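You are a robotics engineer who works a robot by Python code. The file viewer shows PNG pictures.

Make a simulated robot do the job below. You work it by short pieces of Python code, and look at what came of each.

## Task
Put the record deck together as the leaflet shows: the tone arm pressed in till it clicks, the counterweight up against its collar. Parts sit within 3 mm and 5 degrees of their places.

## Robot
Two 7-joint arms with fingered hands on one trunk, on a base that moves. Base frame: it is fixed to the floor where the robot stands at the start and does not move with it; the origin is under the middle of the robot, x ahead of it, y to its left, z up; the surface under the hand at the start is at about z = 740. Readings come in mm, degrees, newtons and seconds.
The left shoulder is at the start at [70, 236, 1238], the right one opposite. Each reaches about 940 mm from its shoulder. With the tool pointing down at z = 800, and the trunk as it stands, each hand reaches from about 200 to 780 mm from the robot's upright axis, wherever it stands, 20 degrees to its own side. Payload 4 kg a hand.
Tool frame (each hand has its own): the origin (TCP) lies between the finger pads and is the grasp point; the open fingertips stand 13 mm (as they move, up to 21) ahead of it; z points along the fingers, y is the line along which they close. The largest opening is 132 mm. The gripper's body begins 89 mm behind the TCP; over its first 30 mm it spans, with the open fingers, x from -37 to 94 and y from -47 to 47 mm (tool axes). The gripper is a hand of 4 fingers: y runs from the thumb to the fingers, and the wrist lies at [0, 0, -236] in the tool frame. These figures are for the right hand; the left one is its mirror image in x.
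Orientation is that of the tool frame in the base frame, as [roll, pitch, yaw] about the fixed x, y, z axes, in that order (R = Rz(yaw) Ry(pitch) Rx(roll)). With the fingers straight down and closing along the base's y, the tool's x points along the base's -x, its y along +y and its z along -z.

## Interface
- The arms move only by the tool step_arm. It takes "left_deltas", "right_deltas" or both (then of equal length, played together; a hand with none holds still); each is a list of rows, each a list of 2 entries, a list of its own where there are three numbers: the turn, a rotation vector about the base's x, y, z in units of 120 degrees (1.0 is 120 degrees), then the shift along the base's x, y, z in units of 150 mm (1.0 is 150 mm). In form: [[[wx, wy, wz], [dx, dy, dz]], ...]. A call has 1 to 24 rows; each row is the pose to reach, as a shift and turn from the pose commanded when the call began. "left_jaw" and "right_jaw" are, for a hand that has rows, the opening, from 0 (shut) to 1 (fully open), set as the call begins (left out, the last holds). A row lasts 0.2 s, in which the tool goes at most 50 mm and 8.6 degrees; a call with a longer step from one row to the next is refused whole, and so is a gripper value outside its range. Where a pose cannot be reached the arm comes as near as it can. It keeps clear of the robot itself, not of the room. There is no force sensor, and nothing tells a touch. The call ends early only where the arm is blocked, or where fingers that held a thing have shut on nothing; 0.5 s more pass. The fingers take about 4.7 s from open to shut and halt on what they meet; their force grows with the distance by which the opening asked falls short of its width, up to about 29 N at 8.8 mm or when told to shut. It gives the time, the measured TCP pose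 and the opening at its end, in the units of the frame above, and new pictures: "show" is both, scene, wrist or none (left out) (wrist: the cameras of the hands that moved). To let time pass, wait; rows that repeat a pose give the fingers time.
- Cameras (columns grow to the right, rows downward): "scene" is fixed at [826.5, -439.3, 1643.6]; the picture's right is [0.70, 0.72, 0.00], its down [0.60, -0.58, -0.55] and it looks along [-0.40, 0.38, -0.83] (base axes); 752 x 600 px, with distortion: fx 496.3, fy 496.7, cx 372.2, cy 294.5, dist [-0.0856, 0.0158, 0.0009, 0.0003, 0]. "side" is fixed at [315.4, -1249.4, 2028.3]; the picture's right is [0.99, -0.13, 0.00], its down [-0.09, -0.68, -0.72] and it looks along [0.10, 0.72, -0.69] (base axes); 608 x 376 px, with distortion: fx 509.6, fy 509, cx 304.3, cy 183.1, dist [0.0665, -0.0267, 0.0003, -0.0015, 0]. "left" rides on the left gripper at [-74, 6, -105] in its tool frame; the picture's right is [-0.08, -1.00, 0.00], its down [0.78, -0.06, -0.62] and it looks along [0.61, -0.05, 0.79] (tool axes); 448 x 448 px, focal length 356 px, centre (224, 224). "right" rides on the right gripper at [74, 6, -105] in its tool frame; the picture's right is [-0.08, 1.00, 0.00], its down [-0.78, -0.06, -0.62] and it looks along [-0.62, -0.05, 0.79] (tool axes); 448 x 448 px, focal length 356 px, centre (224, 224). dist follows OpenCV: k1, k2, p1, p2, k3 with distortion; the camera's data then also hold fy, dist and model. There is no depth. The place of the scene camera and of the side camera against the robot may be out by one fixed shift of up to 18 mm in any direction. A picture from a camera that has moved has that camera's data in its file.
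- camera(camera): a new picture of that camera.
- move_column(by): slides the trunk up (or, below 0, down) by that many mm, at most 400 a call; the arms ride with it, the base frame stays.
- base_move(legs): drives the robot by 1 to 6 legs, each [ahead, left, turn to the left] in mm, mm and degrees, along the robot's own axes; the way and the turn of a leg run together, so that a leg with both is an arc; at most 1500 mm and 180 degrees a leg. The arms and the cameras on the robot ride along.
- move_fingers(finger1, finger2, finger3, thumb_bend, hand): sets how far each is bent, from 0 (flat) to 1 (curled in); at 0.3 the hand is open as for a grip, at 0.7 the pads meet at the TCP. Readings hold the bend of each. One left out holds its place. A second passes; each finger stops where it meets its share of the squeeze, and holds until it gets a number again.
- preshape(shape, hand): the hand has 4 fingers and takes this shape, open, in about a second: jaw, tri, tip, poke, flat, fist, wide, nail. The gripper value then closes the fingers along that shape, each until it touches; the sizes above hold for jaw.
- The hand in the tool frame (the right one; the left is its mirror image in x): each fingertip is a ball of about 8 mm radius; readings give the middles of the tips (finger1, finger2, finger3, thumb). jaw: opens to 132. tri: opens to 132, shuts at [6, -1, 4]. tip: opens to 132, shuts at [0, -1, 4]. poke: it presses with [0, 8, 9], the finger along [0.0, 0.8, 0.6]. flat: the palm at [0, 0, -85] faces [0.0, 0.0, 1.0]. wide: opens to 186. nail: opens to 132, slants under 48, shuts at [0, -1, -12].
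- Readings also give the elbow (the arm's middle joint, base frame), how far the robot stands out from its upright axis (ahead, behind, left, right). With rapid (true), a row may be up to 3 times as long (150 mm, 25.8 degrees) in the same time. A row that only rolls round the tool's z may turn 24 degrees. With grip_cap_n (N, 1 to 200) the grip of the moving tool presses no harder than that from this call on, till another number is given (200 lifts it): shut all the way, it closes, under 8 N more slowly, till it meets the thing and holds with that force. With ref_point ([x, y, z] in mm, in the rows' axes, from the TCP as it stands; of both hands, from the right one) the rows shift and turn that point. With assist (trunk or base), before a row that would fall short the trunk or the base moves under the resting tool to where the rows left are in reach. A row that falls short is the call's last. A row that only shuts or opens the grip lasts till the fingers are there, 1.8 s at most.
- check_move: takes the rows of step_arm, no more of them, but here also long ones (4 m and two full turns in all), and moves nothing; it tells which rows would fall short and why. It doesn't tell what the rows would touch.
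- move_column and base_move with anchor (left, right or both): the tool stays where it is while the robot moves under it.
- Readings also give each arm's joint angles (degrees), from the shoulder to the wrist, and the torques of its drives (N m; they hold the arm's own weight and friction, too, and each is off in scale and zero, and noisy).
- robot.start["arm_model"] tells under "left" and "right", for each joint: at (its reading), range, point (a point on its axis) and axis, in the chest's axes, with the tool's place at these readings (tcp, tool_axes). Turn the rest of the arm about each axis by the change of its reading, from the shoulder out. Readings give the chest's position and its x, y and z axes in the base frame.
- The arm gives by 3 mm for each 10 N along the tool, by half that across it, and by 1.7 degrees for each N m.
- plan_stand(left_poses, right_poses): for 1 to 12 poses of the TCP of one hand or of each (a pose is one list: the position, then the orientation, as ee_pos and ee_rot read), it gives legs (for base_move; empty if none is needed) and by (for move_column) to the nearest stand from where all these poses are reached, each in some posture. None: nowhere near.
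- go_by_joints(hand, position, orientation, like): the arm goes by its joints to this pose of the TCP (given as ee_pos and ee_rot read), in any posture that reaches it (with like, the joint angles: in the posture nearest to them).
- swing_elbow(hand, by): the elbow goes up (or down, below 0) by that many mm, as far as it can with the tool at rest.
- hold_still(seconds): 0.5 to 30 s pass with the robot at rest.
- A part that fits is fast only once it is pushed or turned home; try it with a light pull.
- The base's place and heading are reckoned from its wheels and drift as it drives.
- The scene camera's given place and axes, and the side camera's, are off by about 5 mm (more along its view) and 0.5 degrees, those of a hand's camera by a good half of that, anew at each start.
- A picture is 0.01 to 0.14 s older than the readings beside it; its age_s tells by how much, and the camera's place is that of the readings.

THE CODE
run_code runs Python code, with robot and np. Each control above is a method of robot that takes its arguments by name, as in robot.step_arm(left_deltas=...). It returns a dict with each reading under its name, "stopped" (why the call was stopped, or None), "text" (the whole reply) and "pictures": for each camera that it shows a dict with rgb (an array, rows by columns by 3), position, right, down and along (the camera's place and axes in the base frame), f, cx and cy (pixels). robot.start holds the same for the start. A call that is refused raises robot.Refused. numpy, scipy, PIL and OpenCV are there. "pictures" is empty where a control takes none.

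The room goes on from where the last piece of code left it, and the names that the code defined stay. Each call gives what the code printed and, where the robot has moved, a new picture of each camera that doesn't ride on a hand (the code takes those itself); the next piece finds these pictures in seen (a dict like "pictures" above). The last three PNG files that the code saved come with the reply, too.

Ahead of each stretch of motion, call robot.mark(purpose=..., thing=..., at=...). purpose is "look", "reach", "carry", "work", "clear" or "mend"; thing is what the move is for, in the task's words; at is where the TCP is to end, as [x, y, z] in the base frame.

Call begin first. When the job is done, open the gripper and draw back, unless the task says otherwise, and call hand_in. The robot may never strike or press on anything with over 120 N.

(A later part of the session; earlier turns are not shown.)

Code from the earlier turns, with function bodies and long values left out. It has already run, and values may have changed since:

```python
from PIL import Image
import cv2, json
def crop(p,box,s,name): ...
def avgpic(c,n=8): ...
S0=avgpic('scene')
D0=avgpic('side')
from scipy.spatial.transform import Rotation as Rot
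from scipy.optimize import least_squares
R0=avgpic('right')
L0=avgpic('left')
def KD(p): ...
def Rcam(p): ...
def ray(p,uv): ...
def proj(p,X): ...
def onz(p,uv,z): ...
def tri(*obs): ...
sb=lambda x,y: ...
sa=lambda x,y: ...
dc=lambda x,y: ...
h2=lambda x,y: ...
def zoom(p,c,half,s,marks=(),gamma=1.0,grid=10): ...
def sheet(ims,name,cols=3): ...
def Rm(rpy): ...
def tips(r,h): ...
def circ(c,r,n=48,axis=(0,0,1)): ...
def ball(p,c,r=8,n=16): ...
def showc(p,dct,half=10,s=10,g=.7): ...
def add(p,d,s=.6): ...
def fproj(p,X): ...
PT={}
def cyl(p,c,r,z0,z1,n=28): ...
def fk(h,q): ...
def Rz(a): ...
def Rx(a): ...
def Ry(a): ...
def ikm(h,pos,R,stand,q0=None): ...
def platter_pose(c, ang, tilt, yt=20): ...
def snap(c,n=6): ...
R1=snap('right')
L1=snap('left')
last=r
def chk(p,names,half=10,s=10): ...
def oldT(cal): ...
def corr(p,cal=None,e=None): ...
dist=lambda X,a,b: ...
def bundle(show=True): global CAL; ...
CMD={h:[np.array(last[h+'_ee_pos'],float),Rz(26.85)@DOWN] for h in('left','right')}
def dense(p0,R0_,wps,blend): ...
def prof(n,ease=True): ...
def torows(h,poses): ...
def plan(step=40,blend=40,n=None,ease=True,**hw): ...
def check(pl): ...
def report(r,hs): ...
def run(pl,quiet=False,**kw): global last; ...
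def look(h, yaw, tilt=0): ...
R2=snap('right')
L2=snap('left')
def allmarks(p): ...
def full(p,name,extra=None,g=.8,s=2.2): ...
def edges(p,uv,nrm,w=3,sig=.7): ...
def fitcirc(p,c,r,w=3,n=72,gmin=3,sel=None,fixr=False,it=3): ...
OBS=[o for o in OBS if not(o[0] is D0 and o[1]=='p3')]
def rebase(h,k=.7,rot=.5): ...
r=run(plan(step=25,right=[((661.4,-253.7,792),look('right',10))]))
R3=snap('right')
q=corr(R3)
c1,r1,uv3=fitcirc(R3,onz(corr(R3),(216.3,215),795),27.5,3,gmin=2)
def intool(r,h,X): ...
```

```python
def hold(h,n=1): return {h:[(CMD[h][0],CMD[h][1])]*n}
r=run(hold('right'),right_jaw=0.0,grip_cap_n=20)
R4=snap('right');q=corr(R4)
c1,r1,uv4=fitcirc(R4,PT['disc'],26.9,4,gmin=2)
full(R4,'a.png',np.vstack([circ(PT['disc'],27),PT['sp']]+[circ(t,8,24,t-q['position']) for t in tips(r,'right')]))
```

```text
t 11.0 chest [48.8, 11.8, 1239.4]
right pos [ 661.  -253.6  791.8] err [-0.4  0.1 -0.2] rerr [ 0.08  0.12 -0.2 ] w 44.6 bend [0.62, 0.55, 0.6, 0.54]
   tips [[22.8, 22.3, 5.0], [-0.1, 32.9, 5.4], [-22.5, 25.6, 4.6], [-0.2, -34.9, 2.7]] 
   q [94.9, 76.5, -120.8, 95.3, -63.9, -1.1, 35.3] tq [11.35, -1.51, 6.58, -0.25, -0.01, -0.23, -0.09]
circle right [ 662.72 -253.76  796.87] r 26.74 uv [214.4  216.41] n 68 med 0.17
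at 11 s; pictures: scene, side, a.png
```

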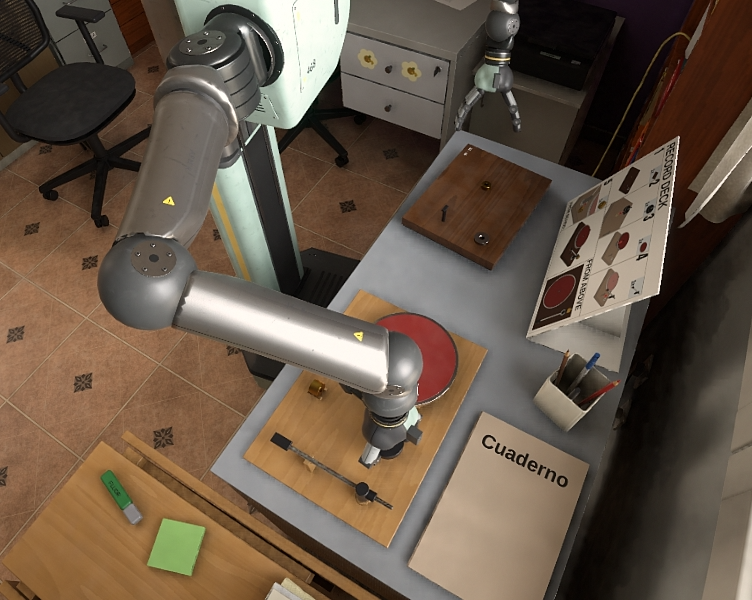

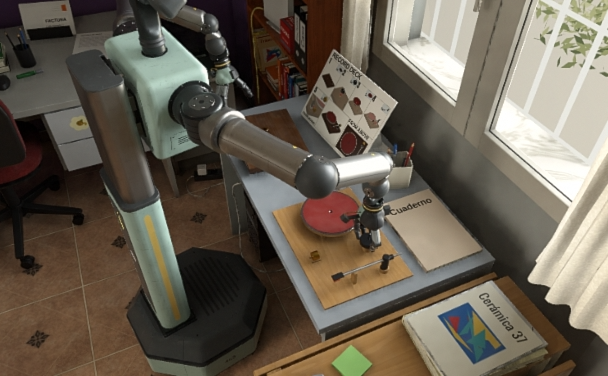

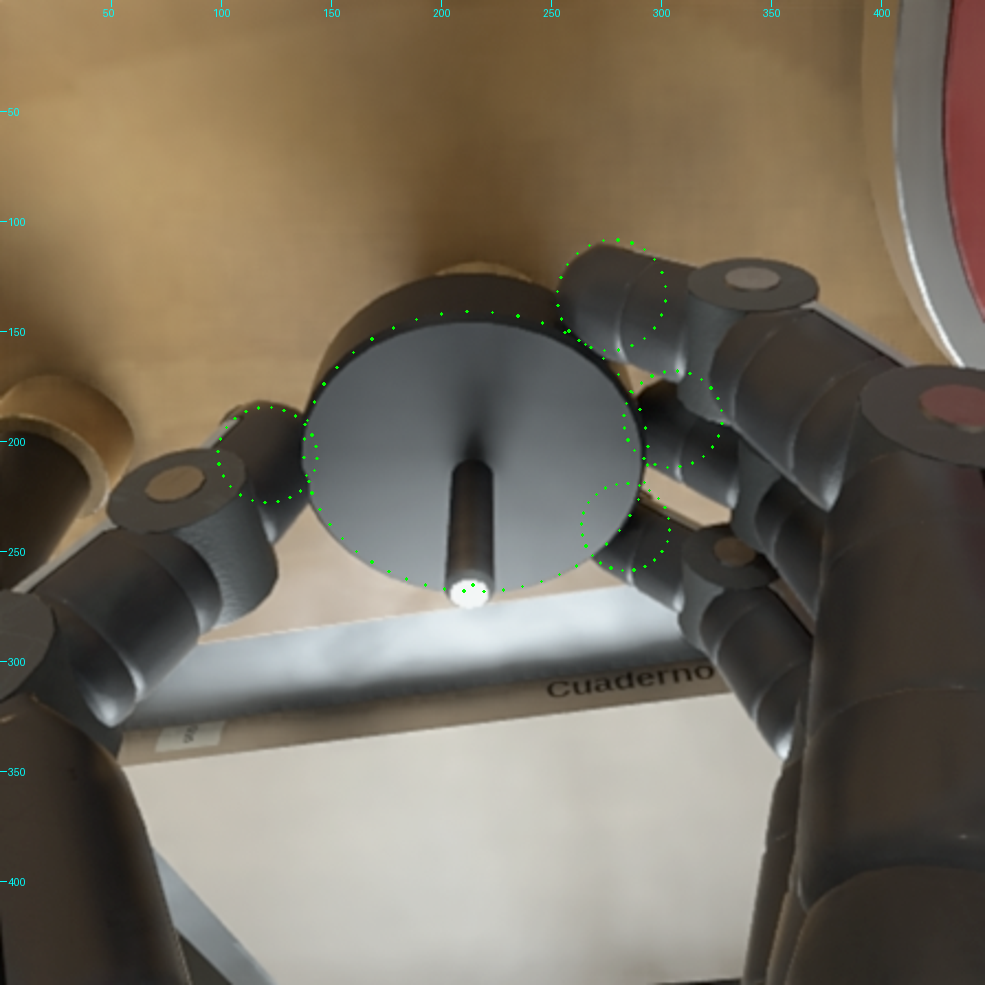

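```python
b=PT['bear'];Rp=look('right',60);off=np.array([-1.6,-.8,0])
tgt=np.r_[b[:2],895]-Rp@off
p0=CMD['right'][0].copy();R0c=CMD['right'][1]
up=[(p0+[0,0,z],R0c) for z in (3,9,18,30,45)]
sv=[p0,R0c];CMD['right']=[up[-1][0],R0c]
at,L=dense(*CMD['right'],[(p0+[0,0,98],R0c),(tgt,Rp)],40);CMD['right']=sv
v=np.array([20,28,36]+[44]*11+[38,30,22,13,5.]);u=np.cumsum(v)/v.sum();print(L,v.sum())
pl={'right':up+[at(min(x,1)) for x in u]}
c=check(pl)
if 'every row is in reach' in c['text']:
    robot.mark(purpose='carry',thing='sub-platter',at=[float(tgt[0]),float(tgt[1]),798])
    r=run(pl)
    R5=snap('right');L5=snap('left')
    full(R5,'a.png');full(L5,'b.png')
```

```text
728.0066945631262 676.0
24 rows; every row is in reach
right fingertips at the last pose, as now bent (base frame): [[357.0, 353.0, 890.0], [358.0, 379.0, 890.0], [377.0, 395.0, 890.0], [417.0, 345.0, 892.0]]
STOPPED stopped in row 17 (right hand): the held thing left the tool; the commanded pose is now the measured one clock: 14.9
left_ee_pos: [283.1, 482.5, 840.3]
left_ee_rot: [179.9, -20.3, -49.9]
left_grip_width: 131.7
left_shape: jaw
left_bend: [0.3, 0.3, 0.3, 0.3]
left_fingertips: [[-22.8, 73.1, 4.9], [0.0, 74.3, 5.4], [22.9, 74.0, 5.0], [-0.2, -75.8, 4.7]]
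left_joint angles: [99.7, 76.6, -121.3, 118.0, -53.5, 4.4, -38.0]
left_joint torques: [12.42, -3.87, 11.73, 0.85, 0.68, 0.35, -0.13]
left_elbow: [-49.6, 596.8, 1241.9]
right_ee_pos: [486.6, 140.1, 891.3]
right_ee_rot: [-179.9, -0.2, -137.9]
right_grip_
t 14.9 chest [49.3, 12.5, 1238.4]
right pos [486.6 140.1 891.3] err [ 100.52 -222.49   -3.7 ] rerr [ -0.22   0.05 -17.9 ] w 13.6 bend [0.7, 0.64, 0.69, 0.65]
   tips [[23.6, 9.1, 4.7], [-0.6, 18.3, 5.4], [-22.6, 10.6, 4.7], [-0.2, -17.1, 3.5]] 
   q [103.0, 23.1, -112.2, 113.0, -69.8, 4.5, 73.1] tq [17.59, -0.37, 6.64, -0.83, 0.19, -0.06, -0.06]
at 16 s; pictures: scene, side, a.png, b.png
```

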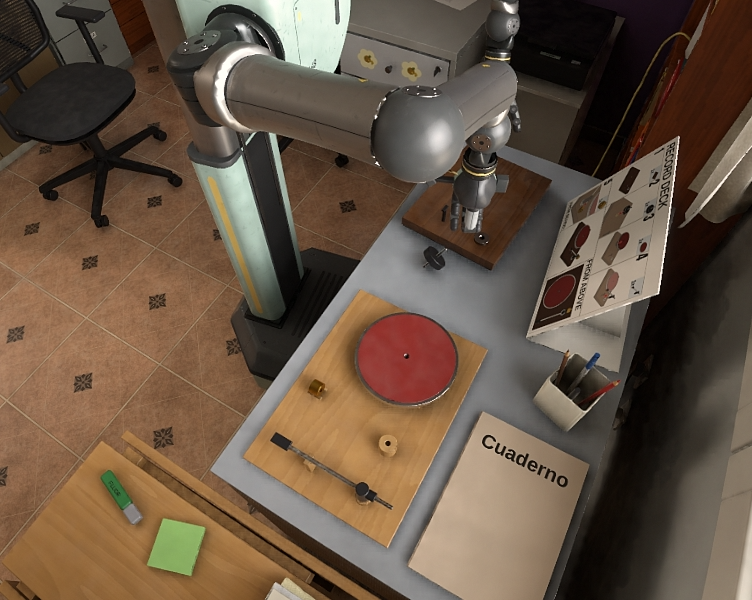

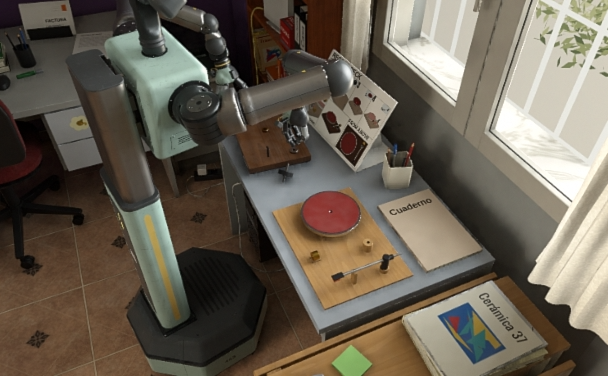

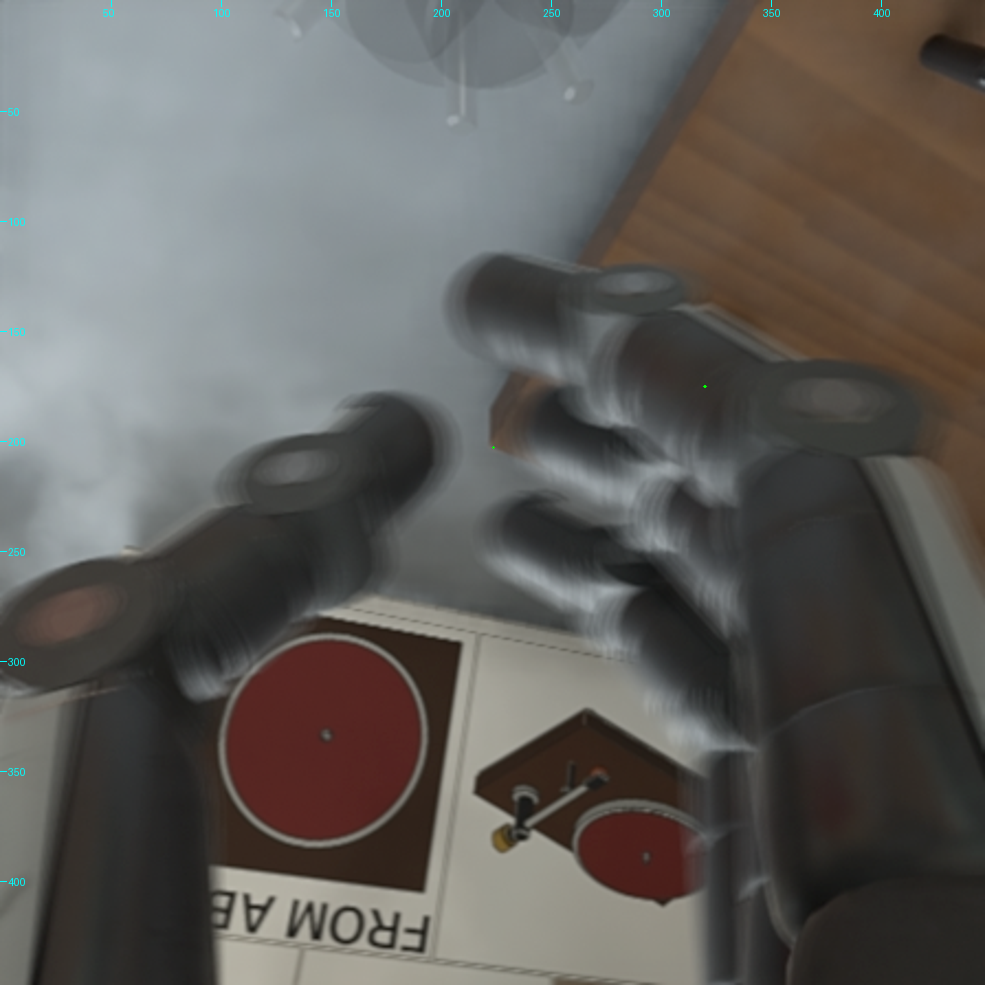

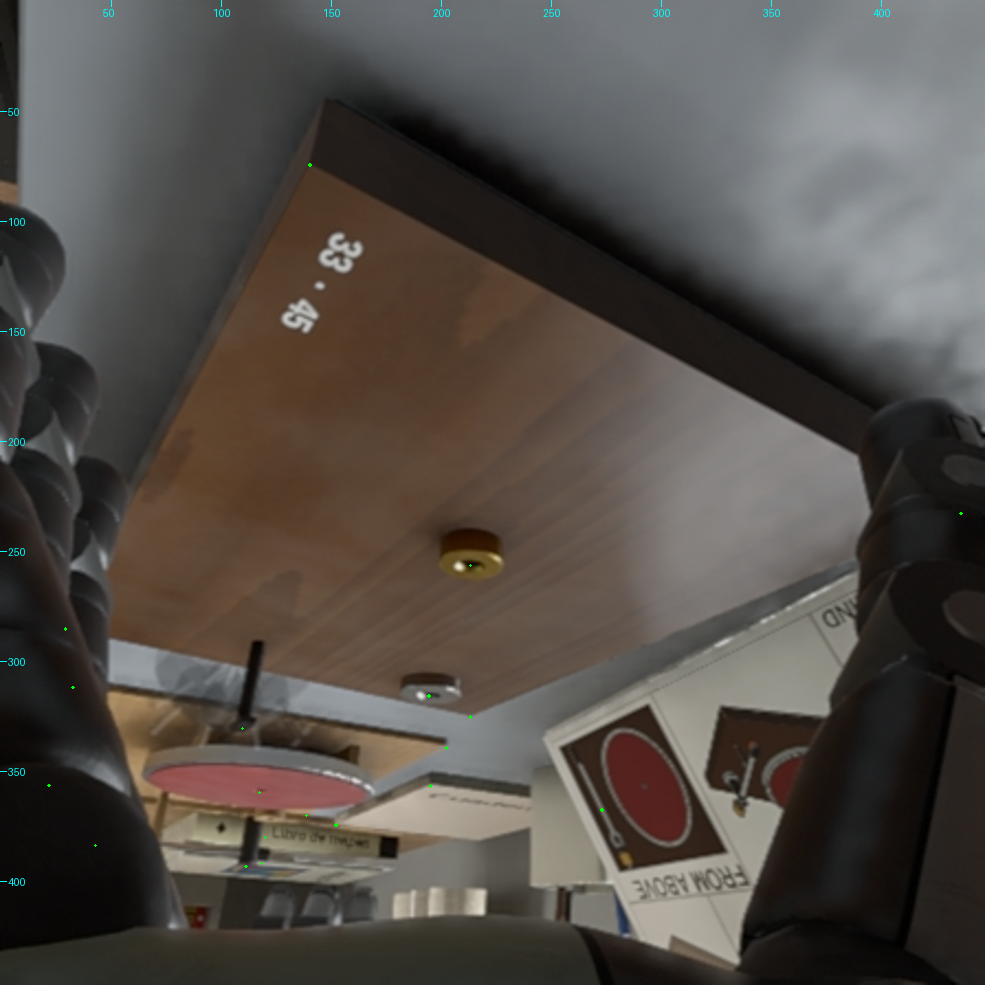

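```python
CMD['right']=[np.array(last['right_ee_pos'],float),Rm(last['right_ee_rot'])]
S6=snap('scene');D6=snap('side');R6=snap('right');L6=snap('left');S6b=snap('scene')
print(S6['r']['text'],S6b['r']['text'], np.abs(S6['rgb'].astype(int)-S6b['rgb'])[235:280,410:460].max())
sheet([zoom(S6,(434,258),25,12,gamma=.6),zoom(D6,(285,174),18,16,gamma=.6),zoom(L6,(105,312),50,6,gamma=.7),zoom(R6,(200,50),100,3,gamma=.7,grid=20)],'a.png',2)
d=np.abs(S6['rgb'].astype(int)-S0['rgb']).sum(2)
Image.fromarray(np.clip(d*3,0,255).astype(np.uint8)).crop((200,100,700,600)).resize((1000,1000)).save('b.png')
```

```text
taken taken 109
at 21 s; pictures: a.png, b.png
```

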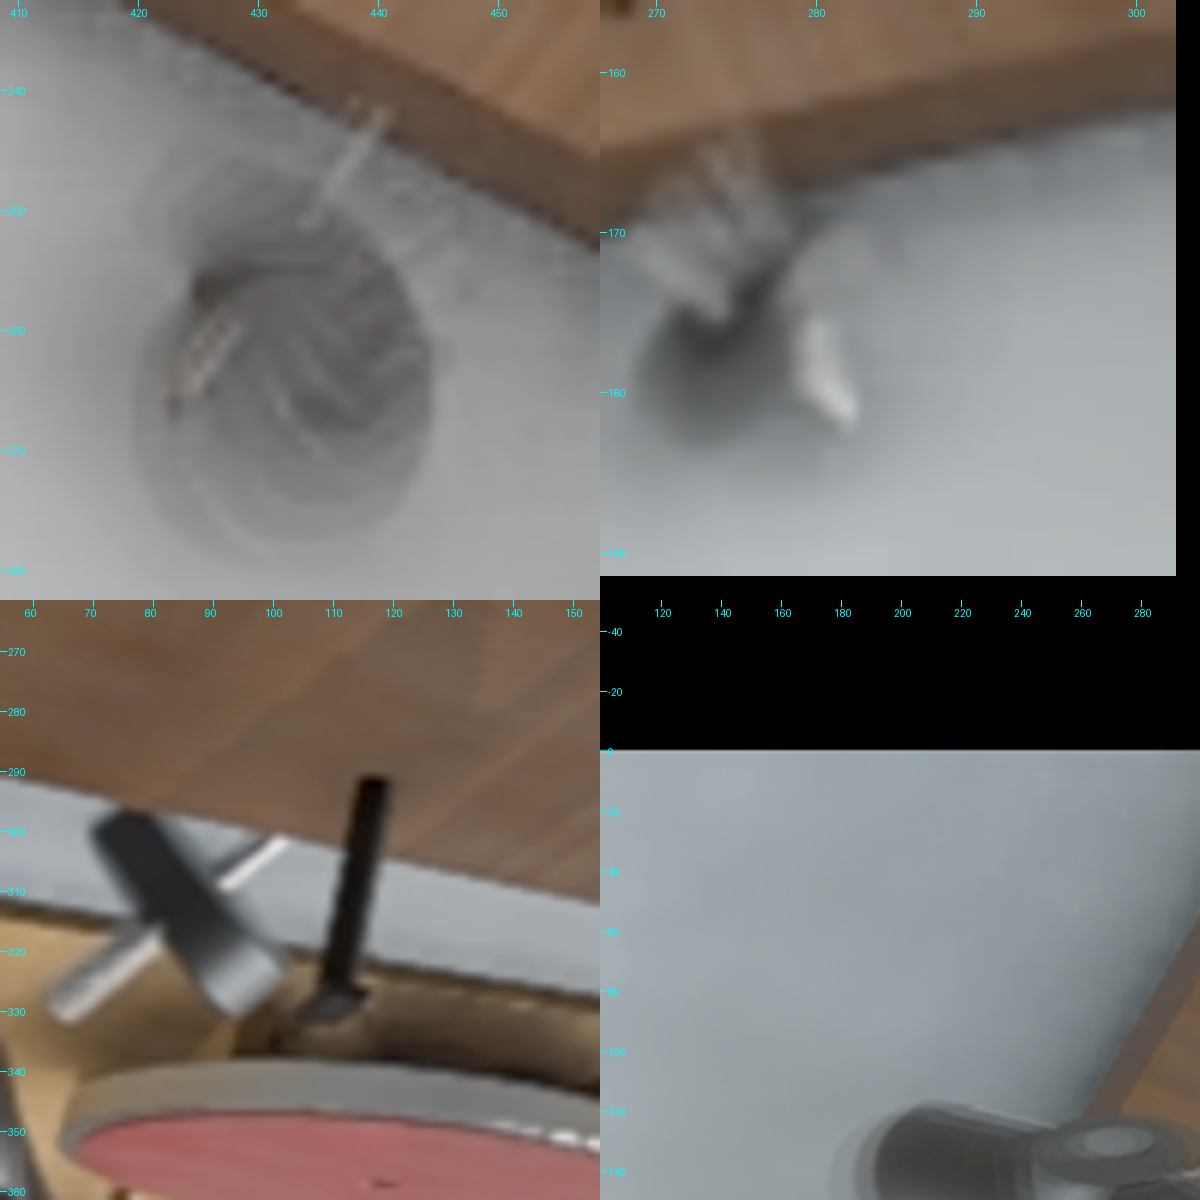

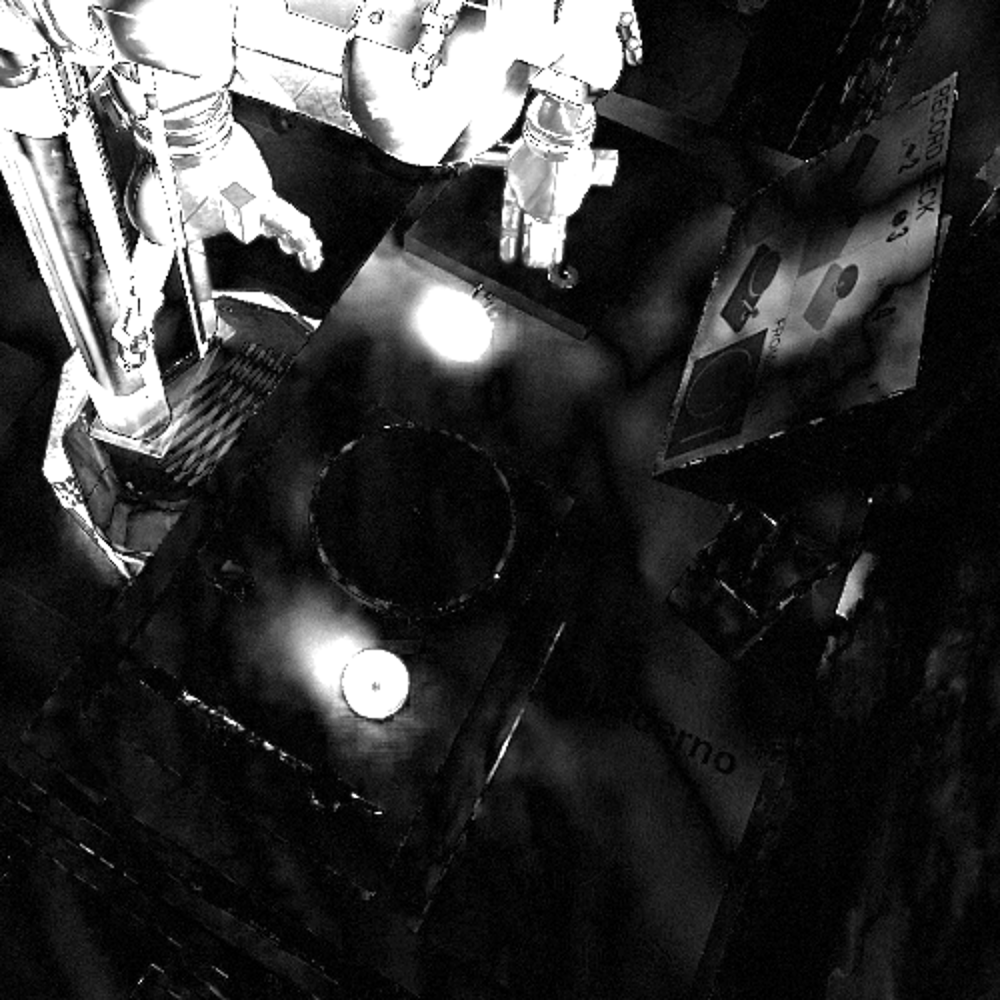

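```python
prev=snap('scene',1)
for i in range(30):
    cur=snap('scene',1);d=np.abs(cur['rgb'].astype(int)-prev['rgb'])[235:290,395:460].max();prev=cur
    print(d,end=' ')
    if d<12: break
S6=snap('scene',4);D6=snap('side',4);R6=snap('right',4);L6=snap('left',4)
sheet([zoom(S6,(422,262),25,12,gamma=.6,grid=5),zoom(D6,(276,176),18,16,gamma=.6,grid=5),zoom(L6,(95,312),50,6,gamma=.7),zoom(R6,(224,224),224,1.3,gamma=.7,grid=50)],'a.png',2)
```

```text
4
at 21 s; pictures: a.png
```

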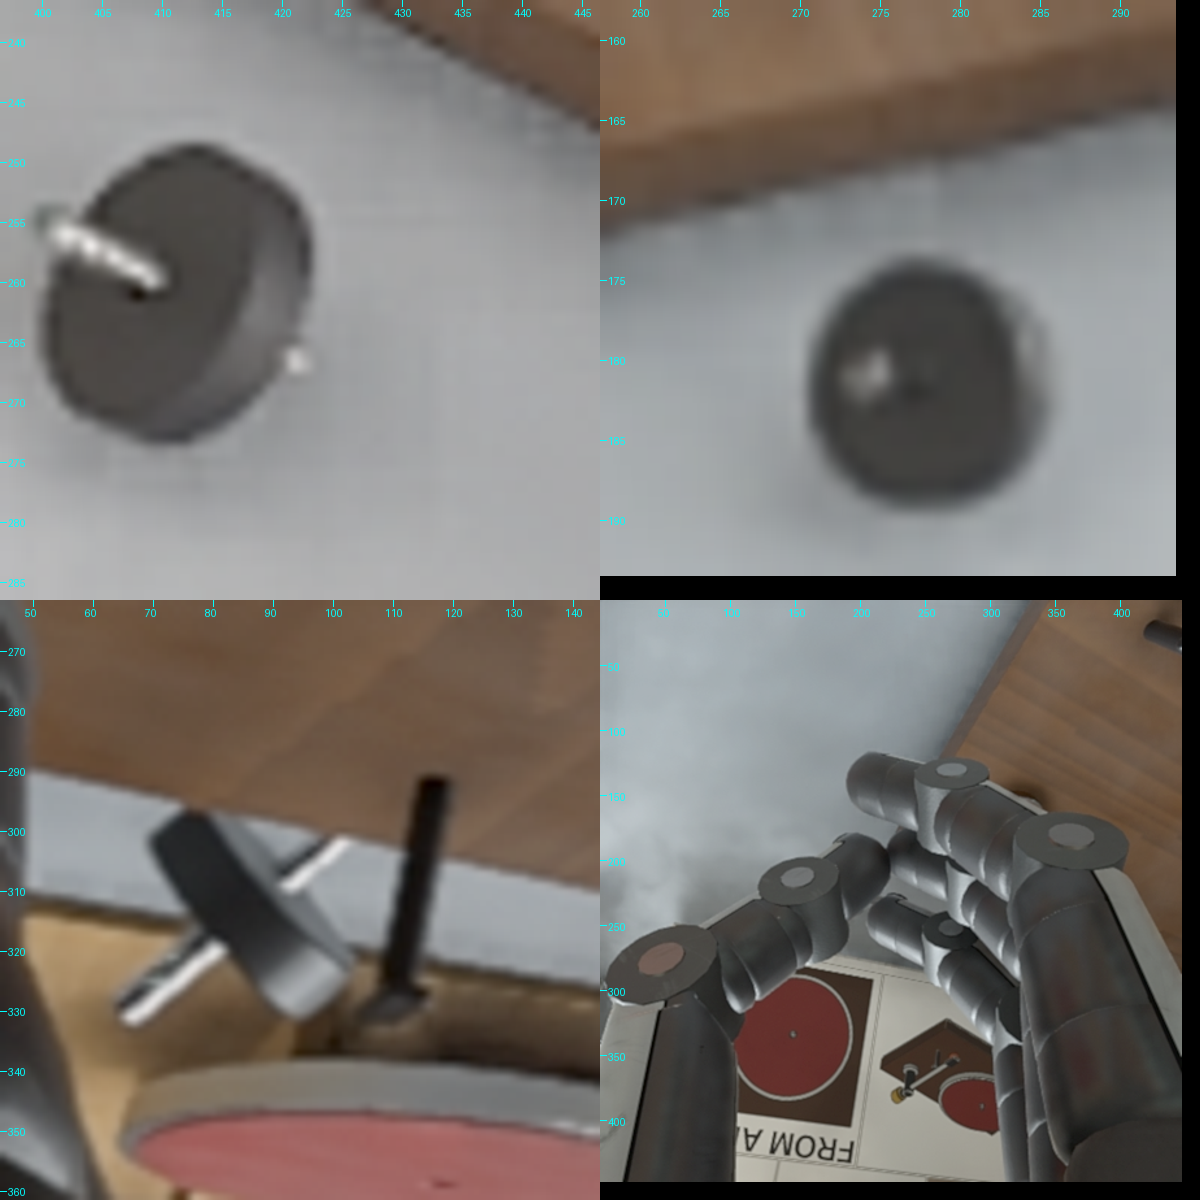

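```python
S=corr(S6);D=corr(D6);Lq=corr(L6)
t1=tri((S,(400.8,254.7)),(Lq,(65.2,330.8)),(D,(274.0,181)));t0=tri((S,(409.2,260)),(D,(277.2,181.3)),(Lq,(82.2,317.2)));print(t1,t0)
a=t1[0]-t0[0];print('len',np.linalg.norm(a),a/np.linalg.norm(a))
print(onz(S,(421.3,266.6),745))
sheet([zoom(L6,(85,315),25,14,gamma=.7,grid=5),zoom(S6,(411,261),16,22,gamma=.7,grid=5)],'a.png',2)
print(np.linalg.norm(t0[0]-Lq['position']),(t0[0]-Lq['position'])@Lq['along'])
print('holder',tri((S,(388,443)),(D,(367.5,242))))
sheet([zoom(S6,(388,445),16,18,gamma=.9,grid=5),zoom(D6,(367,245),12,24,gamma=.9,grid=5)],'b.png',2)
```

```text
(array([395.79,  54.7 , 790.83]), [array([-0.2,  0.2]), array([-0.2, -0.3]), array([ 0.1, -0.3])]) (array([408.47,  69.58, 772.03]), [array([-0.1, -0.4]), array([0.3, 0.1]), array([-0.3, -0.2])])
len 27.125458050229238 [-0.47 -0.55  0.69]
[427.96  90.63 745.  ]
549.91285084048 496.4884949889573
holder (array([ 661.88, -251.63,  777.7 ]), [array([-0. , -0.1]), array([0., 0.])])
at 21 s; pictures: a.png, b.png
```

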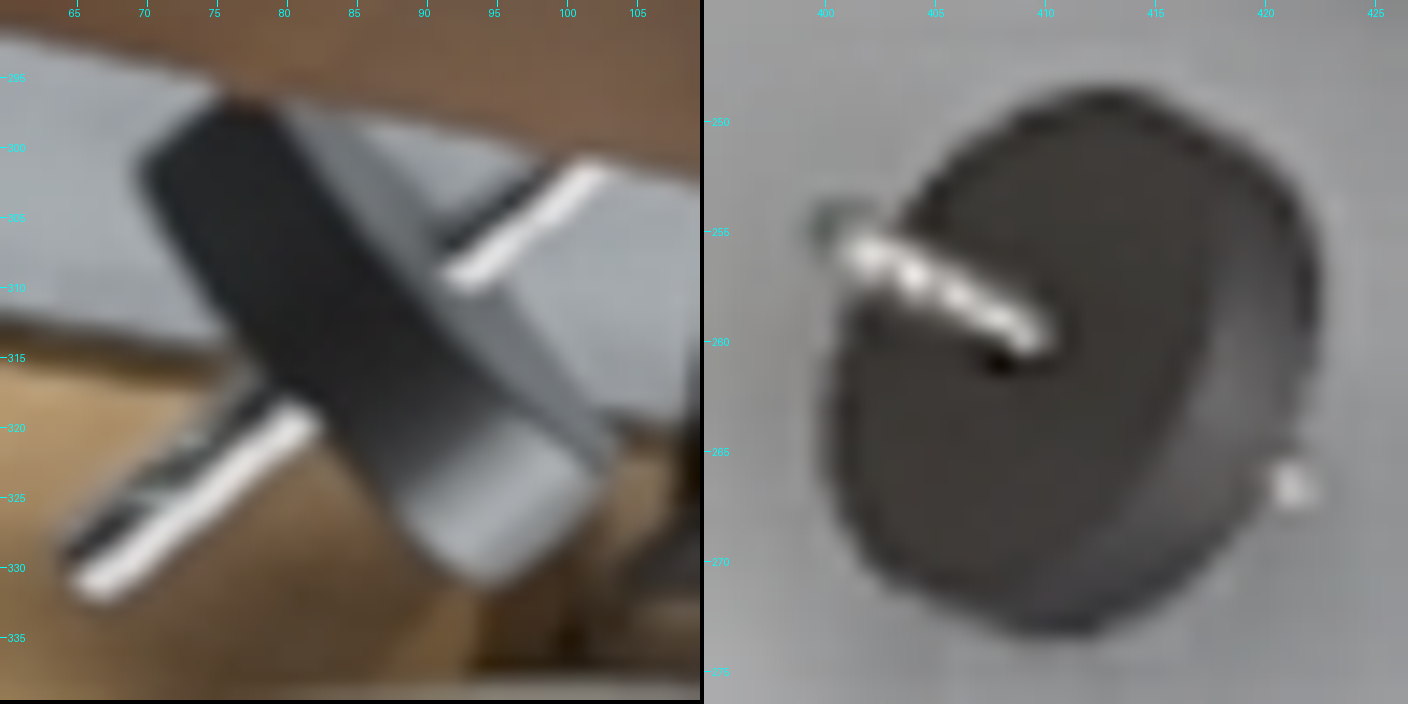

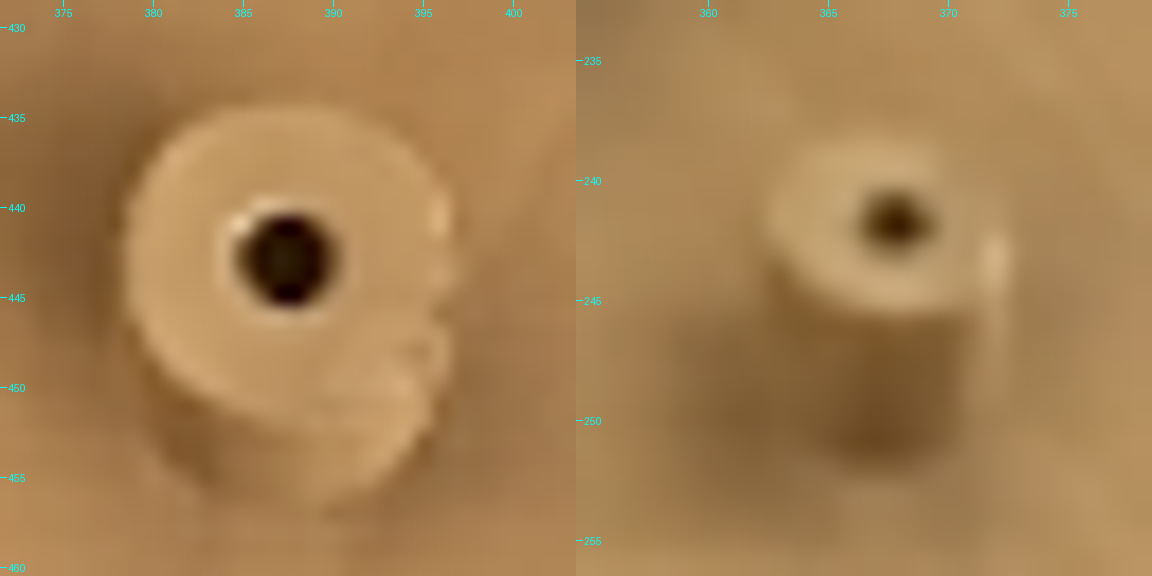

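```python
ax=a/np.linalg.norm(a);dc_=t0[0]-8*ax;print(dc_)
Rg=look('right',49.5,-33)
pre=dc_-Rg@[0,-1,4]-Rg[:,2]*55
Rf=look('right',20,42);Rb=look('right',20,-46)
c=check(plan(right=[(pre,Rg),(dc_-Rg@[0,-1,4],Rg),(np.array([420,55,771])-Rf@[0,-1,4],Rf),(np.array([420,55,771])-Rb@[0,-1,4],Rb)],blend=0))
if 'every row is in reach' in c['text']:
    robot.mark(purpose='mend',thing='sub-platter',at=[float(v) for v in dc_-Rg@[0,-1,4]])
    r=run(plan(n=12,right=[(pre,Rg)]),right_jaw=.6)
    R7=snap('right');q=corr(R7)
    def subm(c,ax,Ls=28,T=16): # ax toward the shaft
        return np.vstack([circ(c+ax*T/2,27,40,ax),circ(c-ax*T/2,27,40,ax),circ(c+ax*(T/2+Ls),4,12,ax),circ(c+ax*T/2,4,12,ax),circ(c-ax*(T/2+25),3.3,12,ax),circ(c-ax*(T/2),3.3,12,ax)])
    full(R7,'a.png',subm(dc_,ax))
    zoom(R7,proj(q,dc_),85,6,fproj(q,subm(dc_,ax)),.6).save('b.png')
```

```text
[412.21  73.97 766.48]
35 rows; right hand would fall short: row 14, 15 (row 14: joint 3, 5 at its end (1 is at the shoulder); short by 4.0 mm and 7.0 degrees; another posture of the arm reaches the last pose; with assist the robot looks for a place from which the rows are in reach)
right fingertips at the last pose, as now bent (base frame): [[404.0, 51.0, 787.0], [415.0, 63.0, 769.0], [434.0, 62.0, 754.0], [424.0, 49.0, 772.0]]
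at 21 s; pictures: scene, side
```

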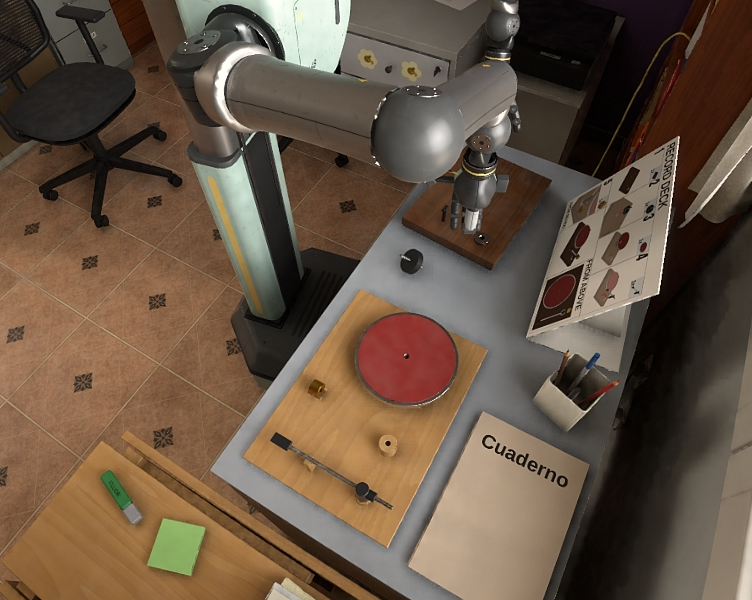

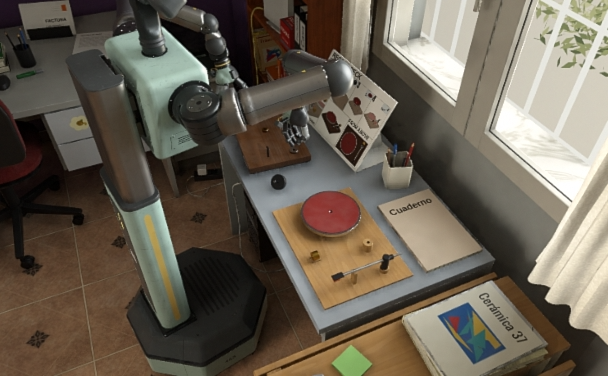

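```python
STAND=(44,9,26.85,1238)
for yaw in (20,35,49.5,65,80):
    out=[]
    for tl in (42,0,-33,-46):
        R_=look('right',yaw,tl);m,qq=ikm('right',np.array([418,60,771])-R_@[0,-1,4],R_,STAND,last['right_joint angles']);out.append(float(m))
    print(yaw,out)
for yaw in (35,49.5,65):
    Rf=look('right',yaw,42);Rb=look('right',yaw,-46)
    c=check(plan(right=[(pre,Rg),(dc_-Rg@[0,-1,4],Rg),(np.array([418,60,771])-Rf@[0,-1,4],Rf),(np.array([418,60,771])-Rb@[0,-1,4],Rb)],blend=0))
```

```text
20 [11.4, 21.3, 22.2, 17.6]
35 [10.8, 21.2, 19.1, 12.6]
49.5 [9.4, 21.2, 16.6, 8.8]
65 [9.4, 21.2, 14.5, 6.1]
80 [11.9, 21.1, 13.0, 4.8]
34 rows; every row is in reach
right fingertips at the last pose, as now bent (base frame): [[404.0, 52.0, 787.0], [411.0, 67.0, 769.0], [430.0, 70.0, 754.0], [423.0, 56.0, 772.0]]
34 rows; every row is in reach
right fingertips at the last pose, as now bent (base frame): [[406.0, 48.0, 787.0], [409.0, 65.0, 769.0], [427.0, 73.0, 754.0], [424.0, 57.0, 772.0]]
34 rows; every row is in reach
right fingertips at the last pose, as now bent (base frame): [[409.0, 46.0, 787.0], [408.0, 62.0, 769.0], [423.0, 75.0, 754.0], [424.0, 59.0, 772.0]]
at 21 s; pictures: scene, side
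```

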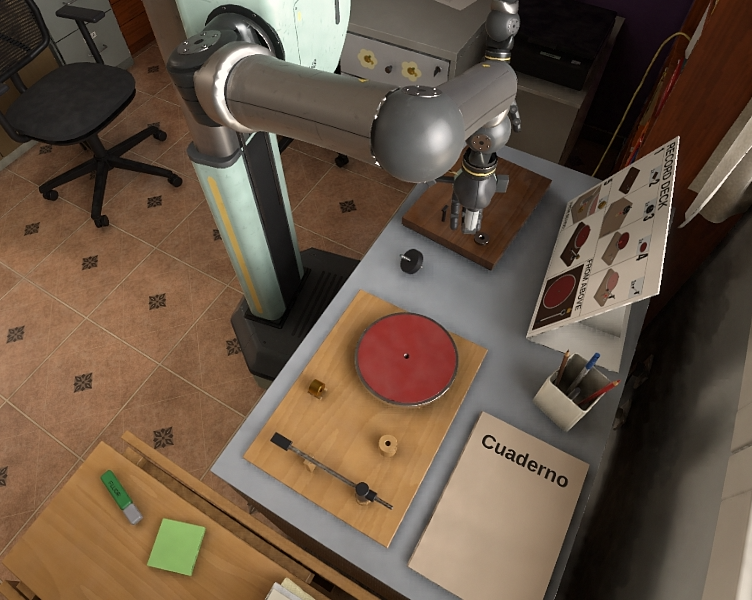

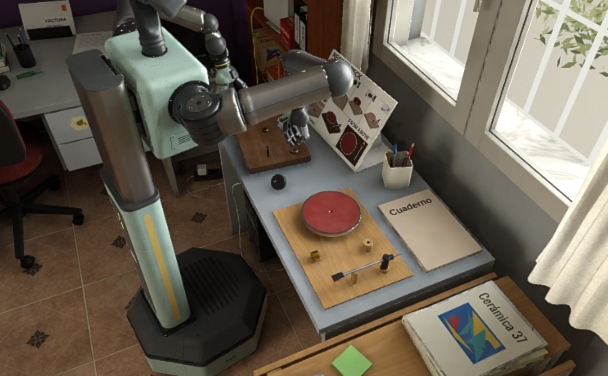

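```python
robot.mark(purpose='mend',thing='sub-platter',at=[float(v) for v in dc_-Rg@[0,-1,4]])
r=run(plan(n=12,right=[(pre,Rg)]),right_jaw=.6)
def settle(c='right',n=20):
    prev=snap(c,1)
    for i in range(n):
        cur=snap(c,1);d=np.percentile(np.abs(cv2.blur(cur['rgb'].astype(float)-prev['rgb'],(3,3))),99.9);prev=cur
        if d<4: break
    return snap(c,4)
R7=settle();q=corr(R7)
def subm(c,ax,Ls=28,T=16): # ax toward the shaft
    return np.vstack([circ(c+ax*T/2,27,40,ax),circ(c-ax*T/2,27,40,ax),circ(c+ax*(T/2+Ls),4,12,ax),circ(c+ax*T/2,4,12,ax),circ(c-ax*(T/2+25),3.3,12,ax),circ(c-ax*(T/2),3.3,12,ax)])
full(R7,'a.png',subm(dc_,ax))
zoom(R7,proj(q,dc_),85,6,fproj(q,subm(dc_,ax)),.6).save('b.png')
```

```text
t 23.8 chest [50.7, 14.7, 1238.1]
right pos [432.6 100.4 815.1] err [ 0.28  1.34 -0.86] rerr [ 0.09  0.26 -0.06] w 78.7 bend [0.46, 0.46, 0.46, 0.46]
   tips [[23.6, 47.4, 5.2], [-0.2, 47.8, 5.2], [-22.9, 48.1, 5.0], [0.1, -50.1, 2.9]] 
   q [95.9, 4.2, -128.2, 87.8, -70.9, 35.5, 54.3] tq [19.18, 0.36, 5.42, -0.34, -0.58, 0.35, 0.01]
at 24 s; pictures: scene, side, a.png, b.png
```

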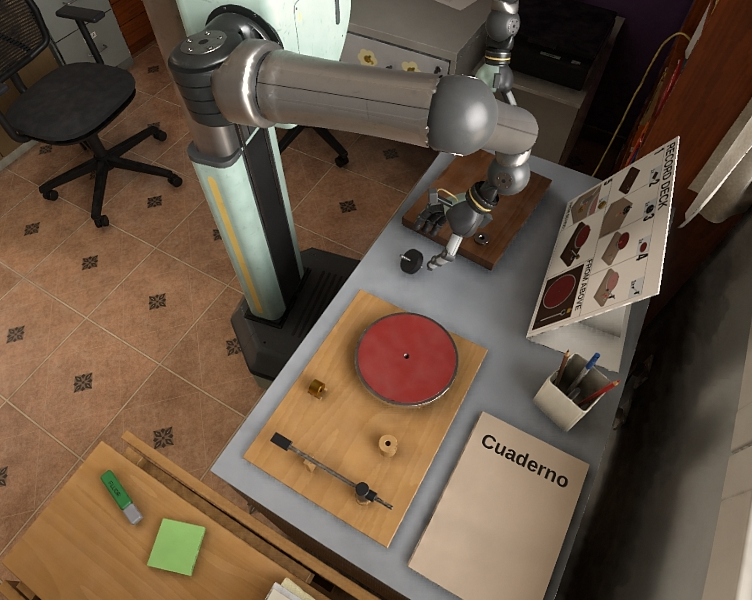

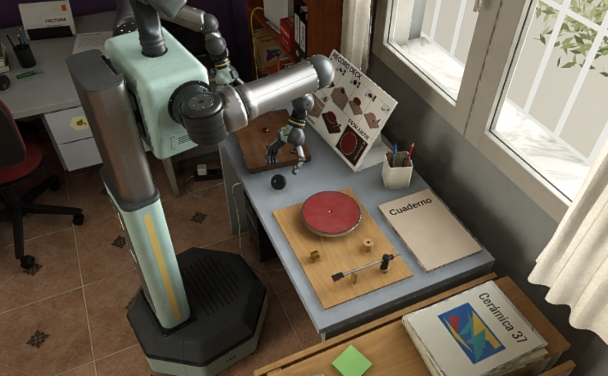

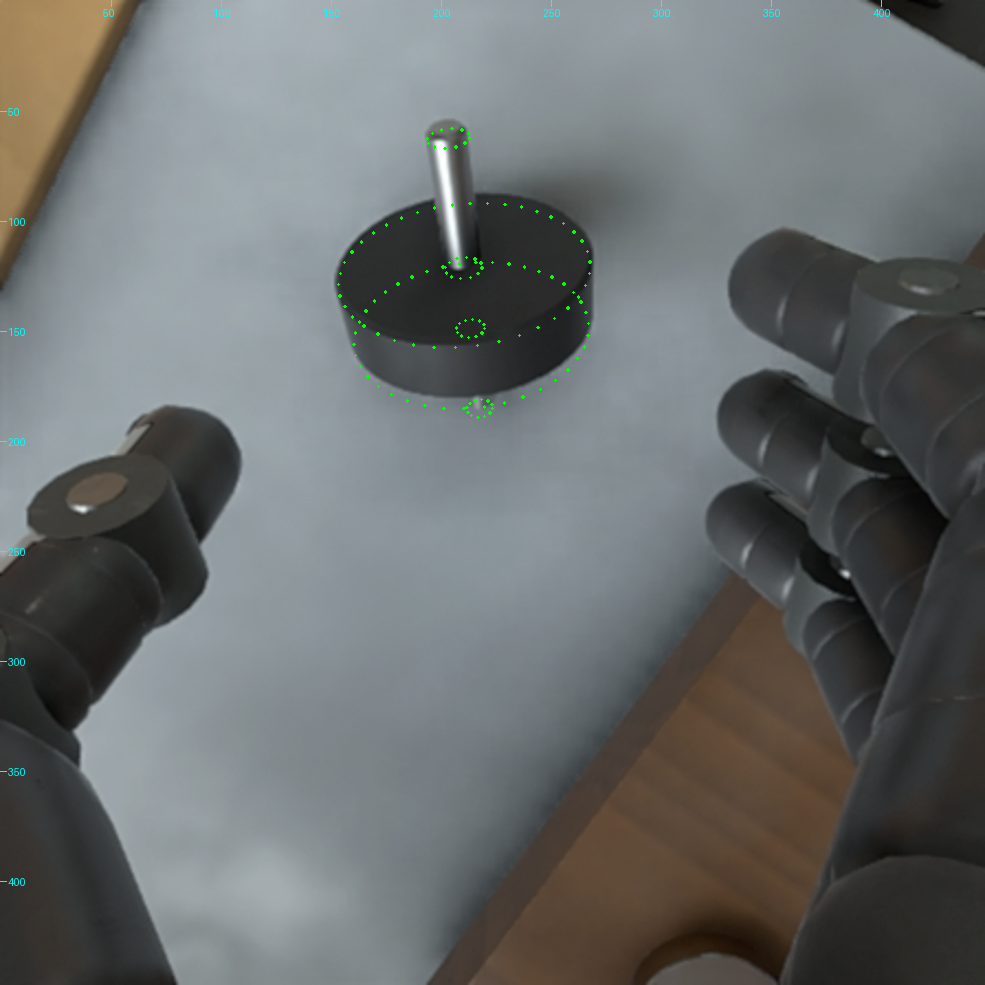

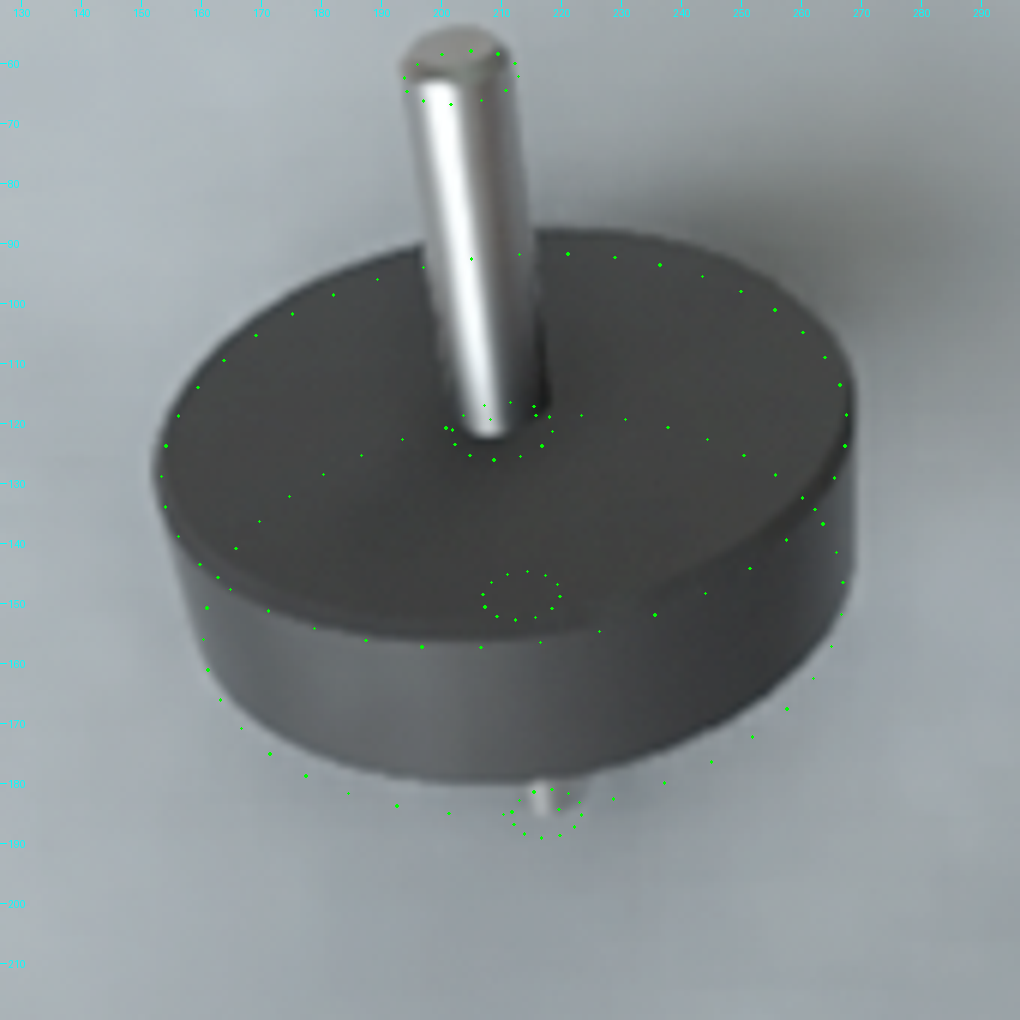

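```python
def cyl_edges(q,c,ax,r,h0,h1,n=60,m=8,caps=(True,True),sides=True):
    # visible edge samples of a cylinder: returns points and tangents
    ax=ax/np.linalg.norm(ax);v=q['position']-c;va=v@ax;w=v-va*ax;d=np.linalg.norm(w);w/=d;u=np.cross(ax,w)
    al=np.arccos(min(1,r/d));Pp=[];T=[]
    for h,cap,vis in((h0,caps[0],va<h0),(h1,caps[1],va>h1)):
        if not cap: continue
        t=np.linspace(-np.pi,np.pi,n,endpoint=False) if vis else np.linspace(-al,al,n)
        Pp.append(c+h*ax+r*(np.outer(np.cos(t),w)+np.outer(np.sin(t),u)));T.append(np.outer(-np.sin(t),w)+np.outer(np.cos(t),u))
    if sides:
        for s in(-1,1):
            Pp.append(c+np.outer(np.linspace(h0,h1,m+2)[1:-1],ax)+r*(np.cos(al)*w+s*np.sin(al)*u));T.append(np.tile(ax,(m,1)))
    return np.vstack(Pp),np.vstack(T)
def cat(*l): return np.vstack([x[0] for x in l]),np.vstack([x[1] for x in l])
def fitmodel(pics,model,x0,ws=(6,3,1.5,1.5),gmin=2,prior=None,say=True):
    x=np.array(x0,float);Q=[corr(p) for p in pics]
    for w in ws:
        dat=[]
        for p,q in zip(pics,Q):
            Pp,T=model(q,x);uv=fproj(q,Pp);tg=fproj(q,Pp+.05*T)-uv;nr=np.c_[tg[:,1],-tg[:,0]];nr/=np.linalg.norm(nr,axis=1)[:,None]+1e-12
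            E,g=edges(p,uv,nr,w if p['cam'] in('left','right') else min(w,2));dat.append((q,E,nr,g>gmin))
        def f(y):
            r=[((fproj(q,model(q,y)[0])-E)*nr).sum(1)[m] for q,E,nr,m in dat]
            if prior is not None: r.append(np.repeat((y-x0)/np.array(prior)*.1,9))
            return np.concatenate(r)
        s=least_squares(f,x,loss='cauchy',f_scale=max(.3,w/5));x=s.x
    if say: print('fit',x,'n',[int(d[3].sum()) for d in dat],'med %.2f'%np.median(np.abs(s.fun)))
    return x
def azel(az,el): az,el=np.radians([az,el]);return np.array([np.cos(az)*np.cos(el),np.sin(az)*np.cos(el),np.sin(el)])
def m_sub(q,x):
    ax=azel(x[3],x[4]);return cat(cyl_edges(q,x[:3],ax,27.5,-x[5]/2,x[5]/2),cyl_edges(q,x[:3],ax,3.95,x[5]/2,x[5]/2+27,m=12,caps=(False,False)))
x=fitmodel([R7],m_sub,np.r_[dc_+2*ax,229.5,44,14])
x2=fitmodel([R7,S6,L6],m_sub,x,ws=(2,1.5,1.5))
sheet([zoom(p,proj(corr(p),x[:3]),h,s,fproj(corr(p),m_sub(corr(p),x2)[0]),.6) for p,h,s in((R7,80,3),(S6,16,15),(L6,24,10))],'a.png')
```

```text
fit [410.82  72.76 769.12 230.79  44.92  13.52] n [146] med 0.11
fit [410.77  72.59 767.9  230.83  45.23  13.76] n [146, 154, 67] med 0.32
at 24 s; pictures: a.png
```

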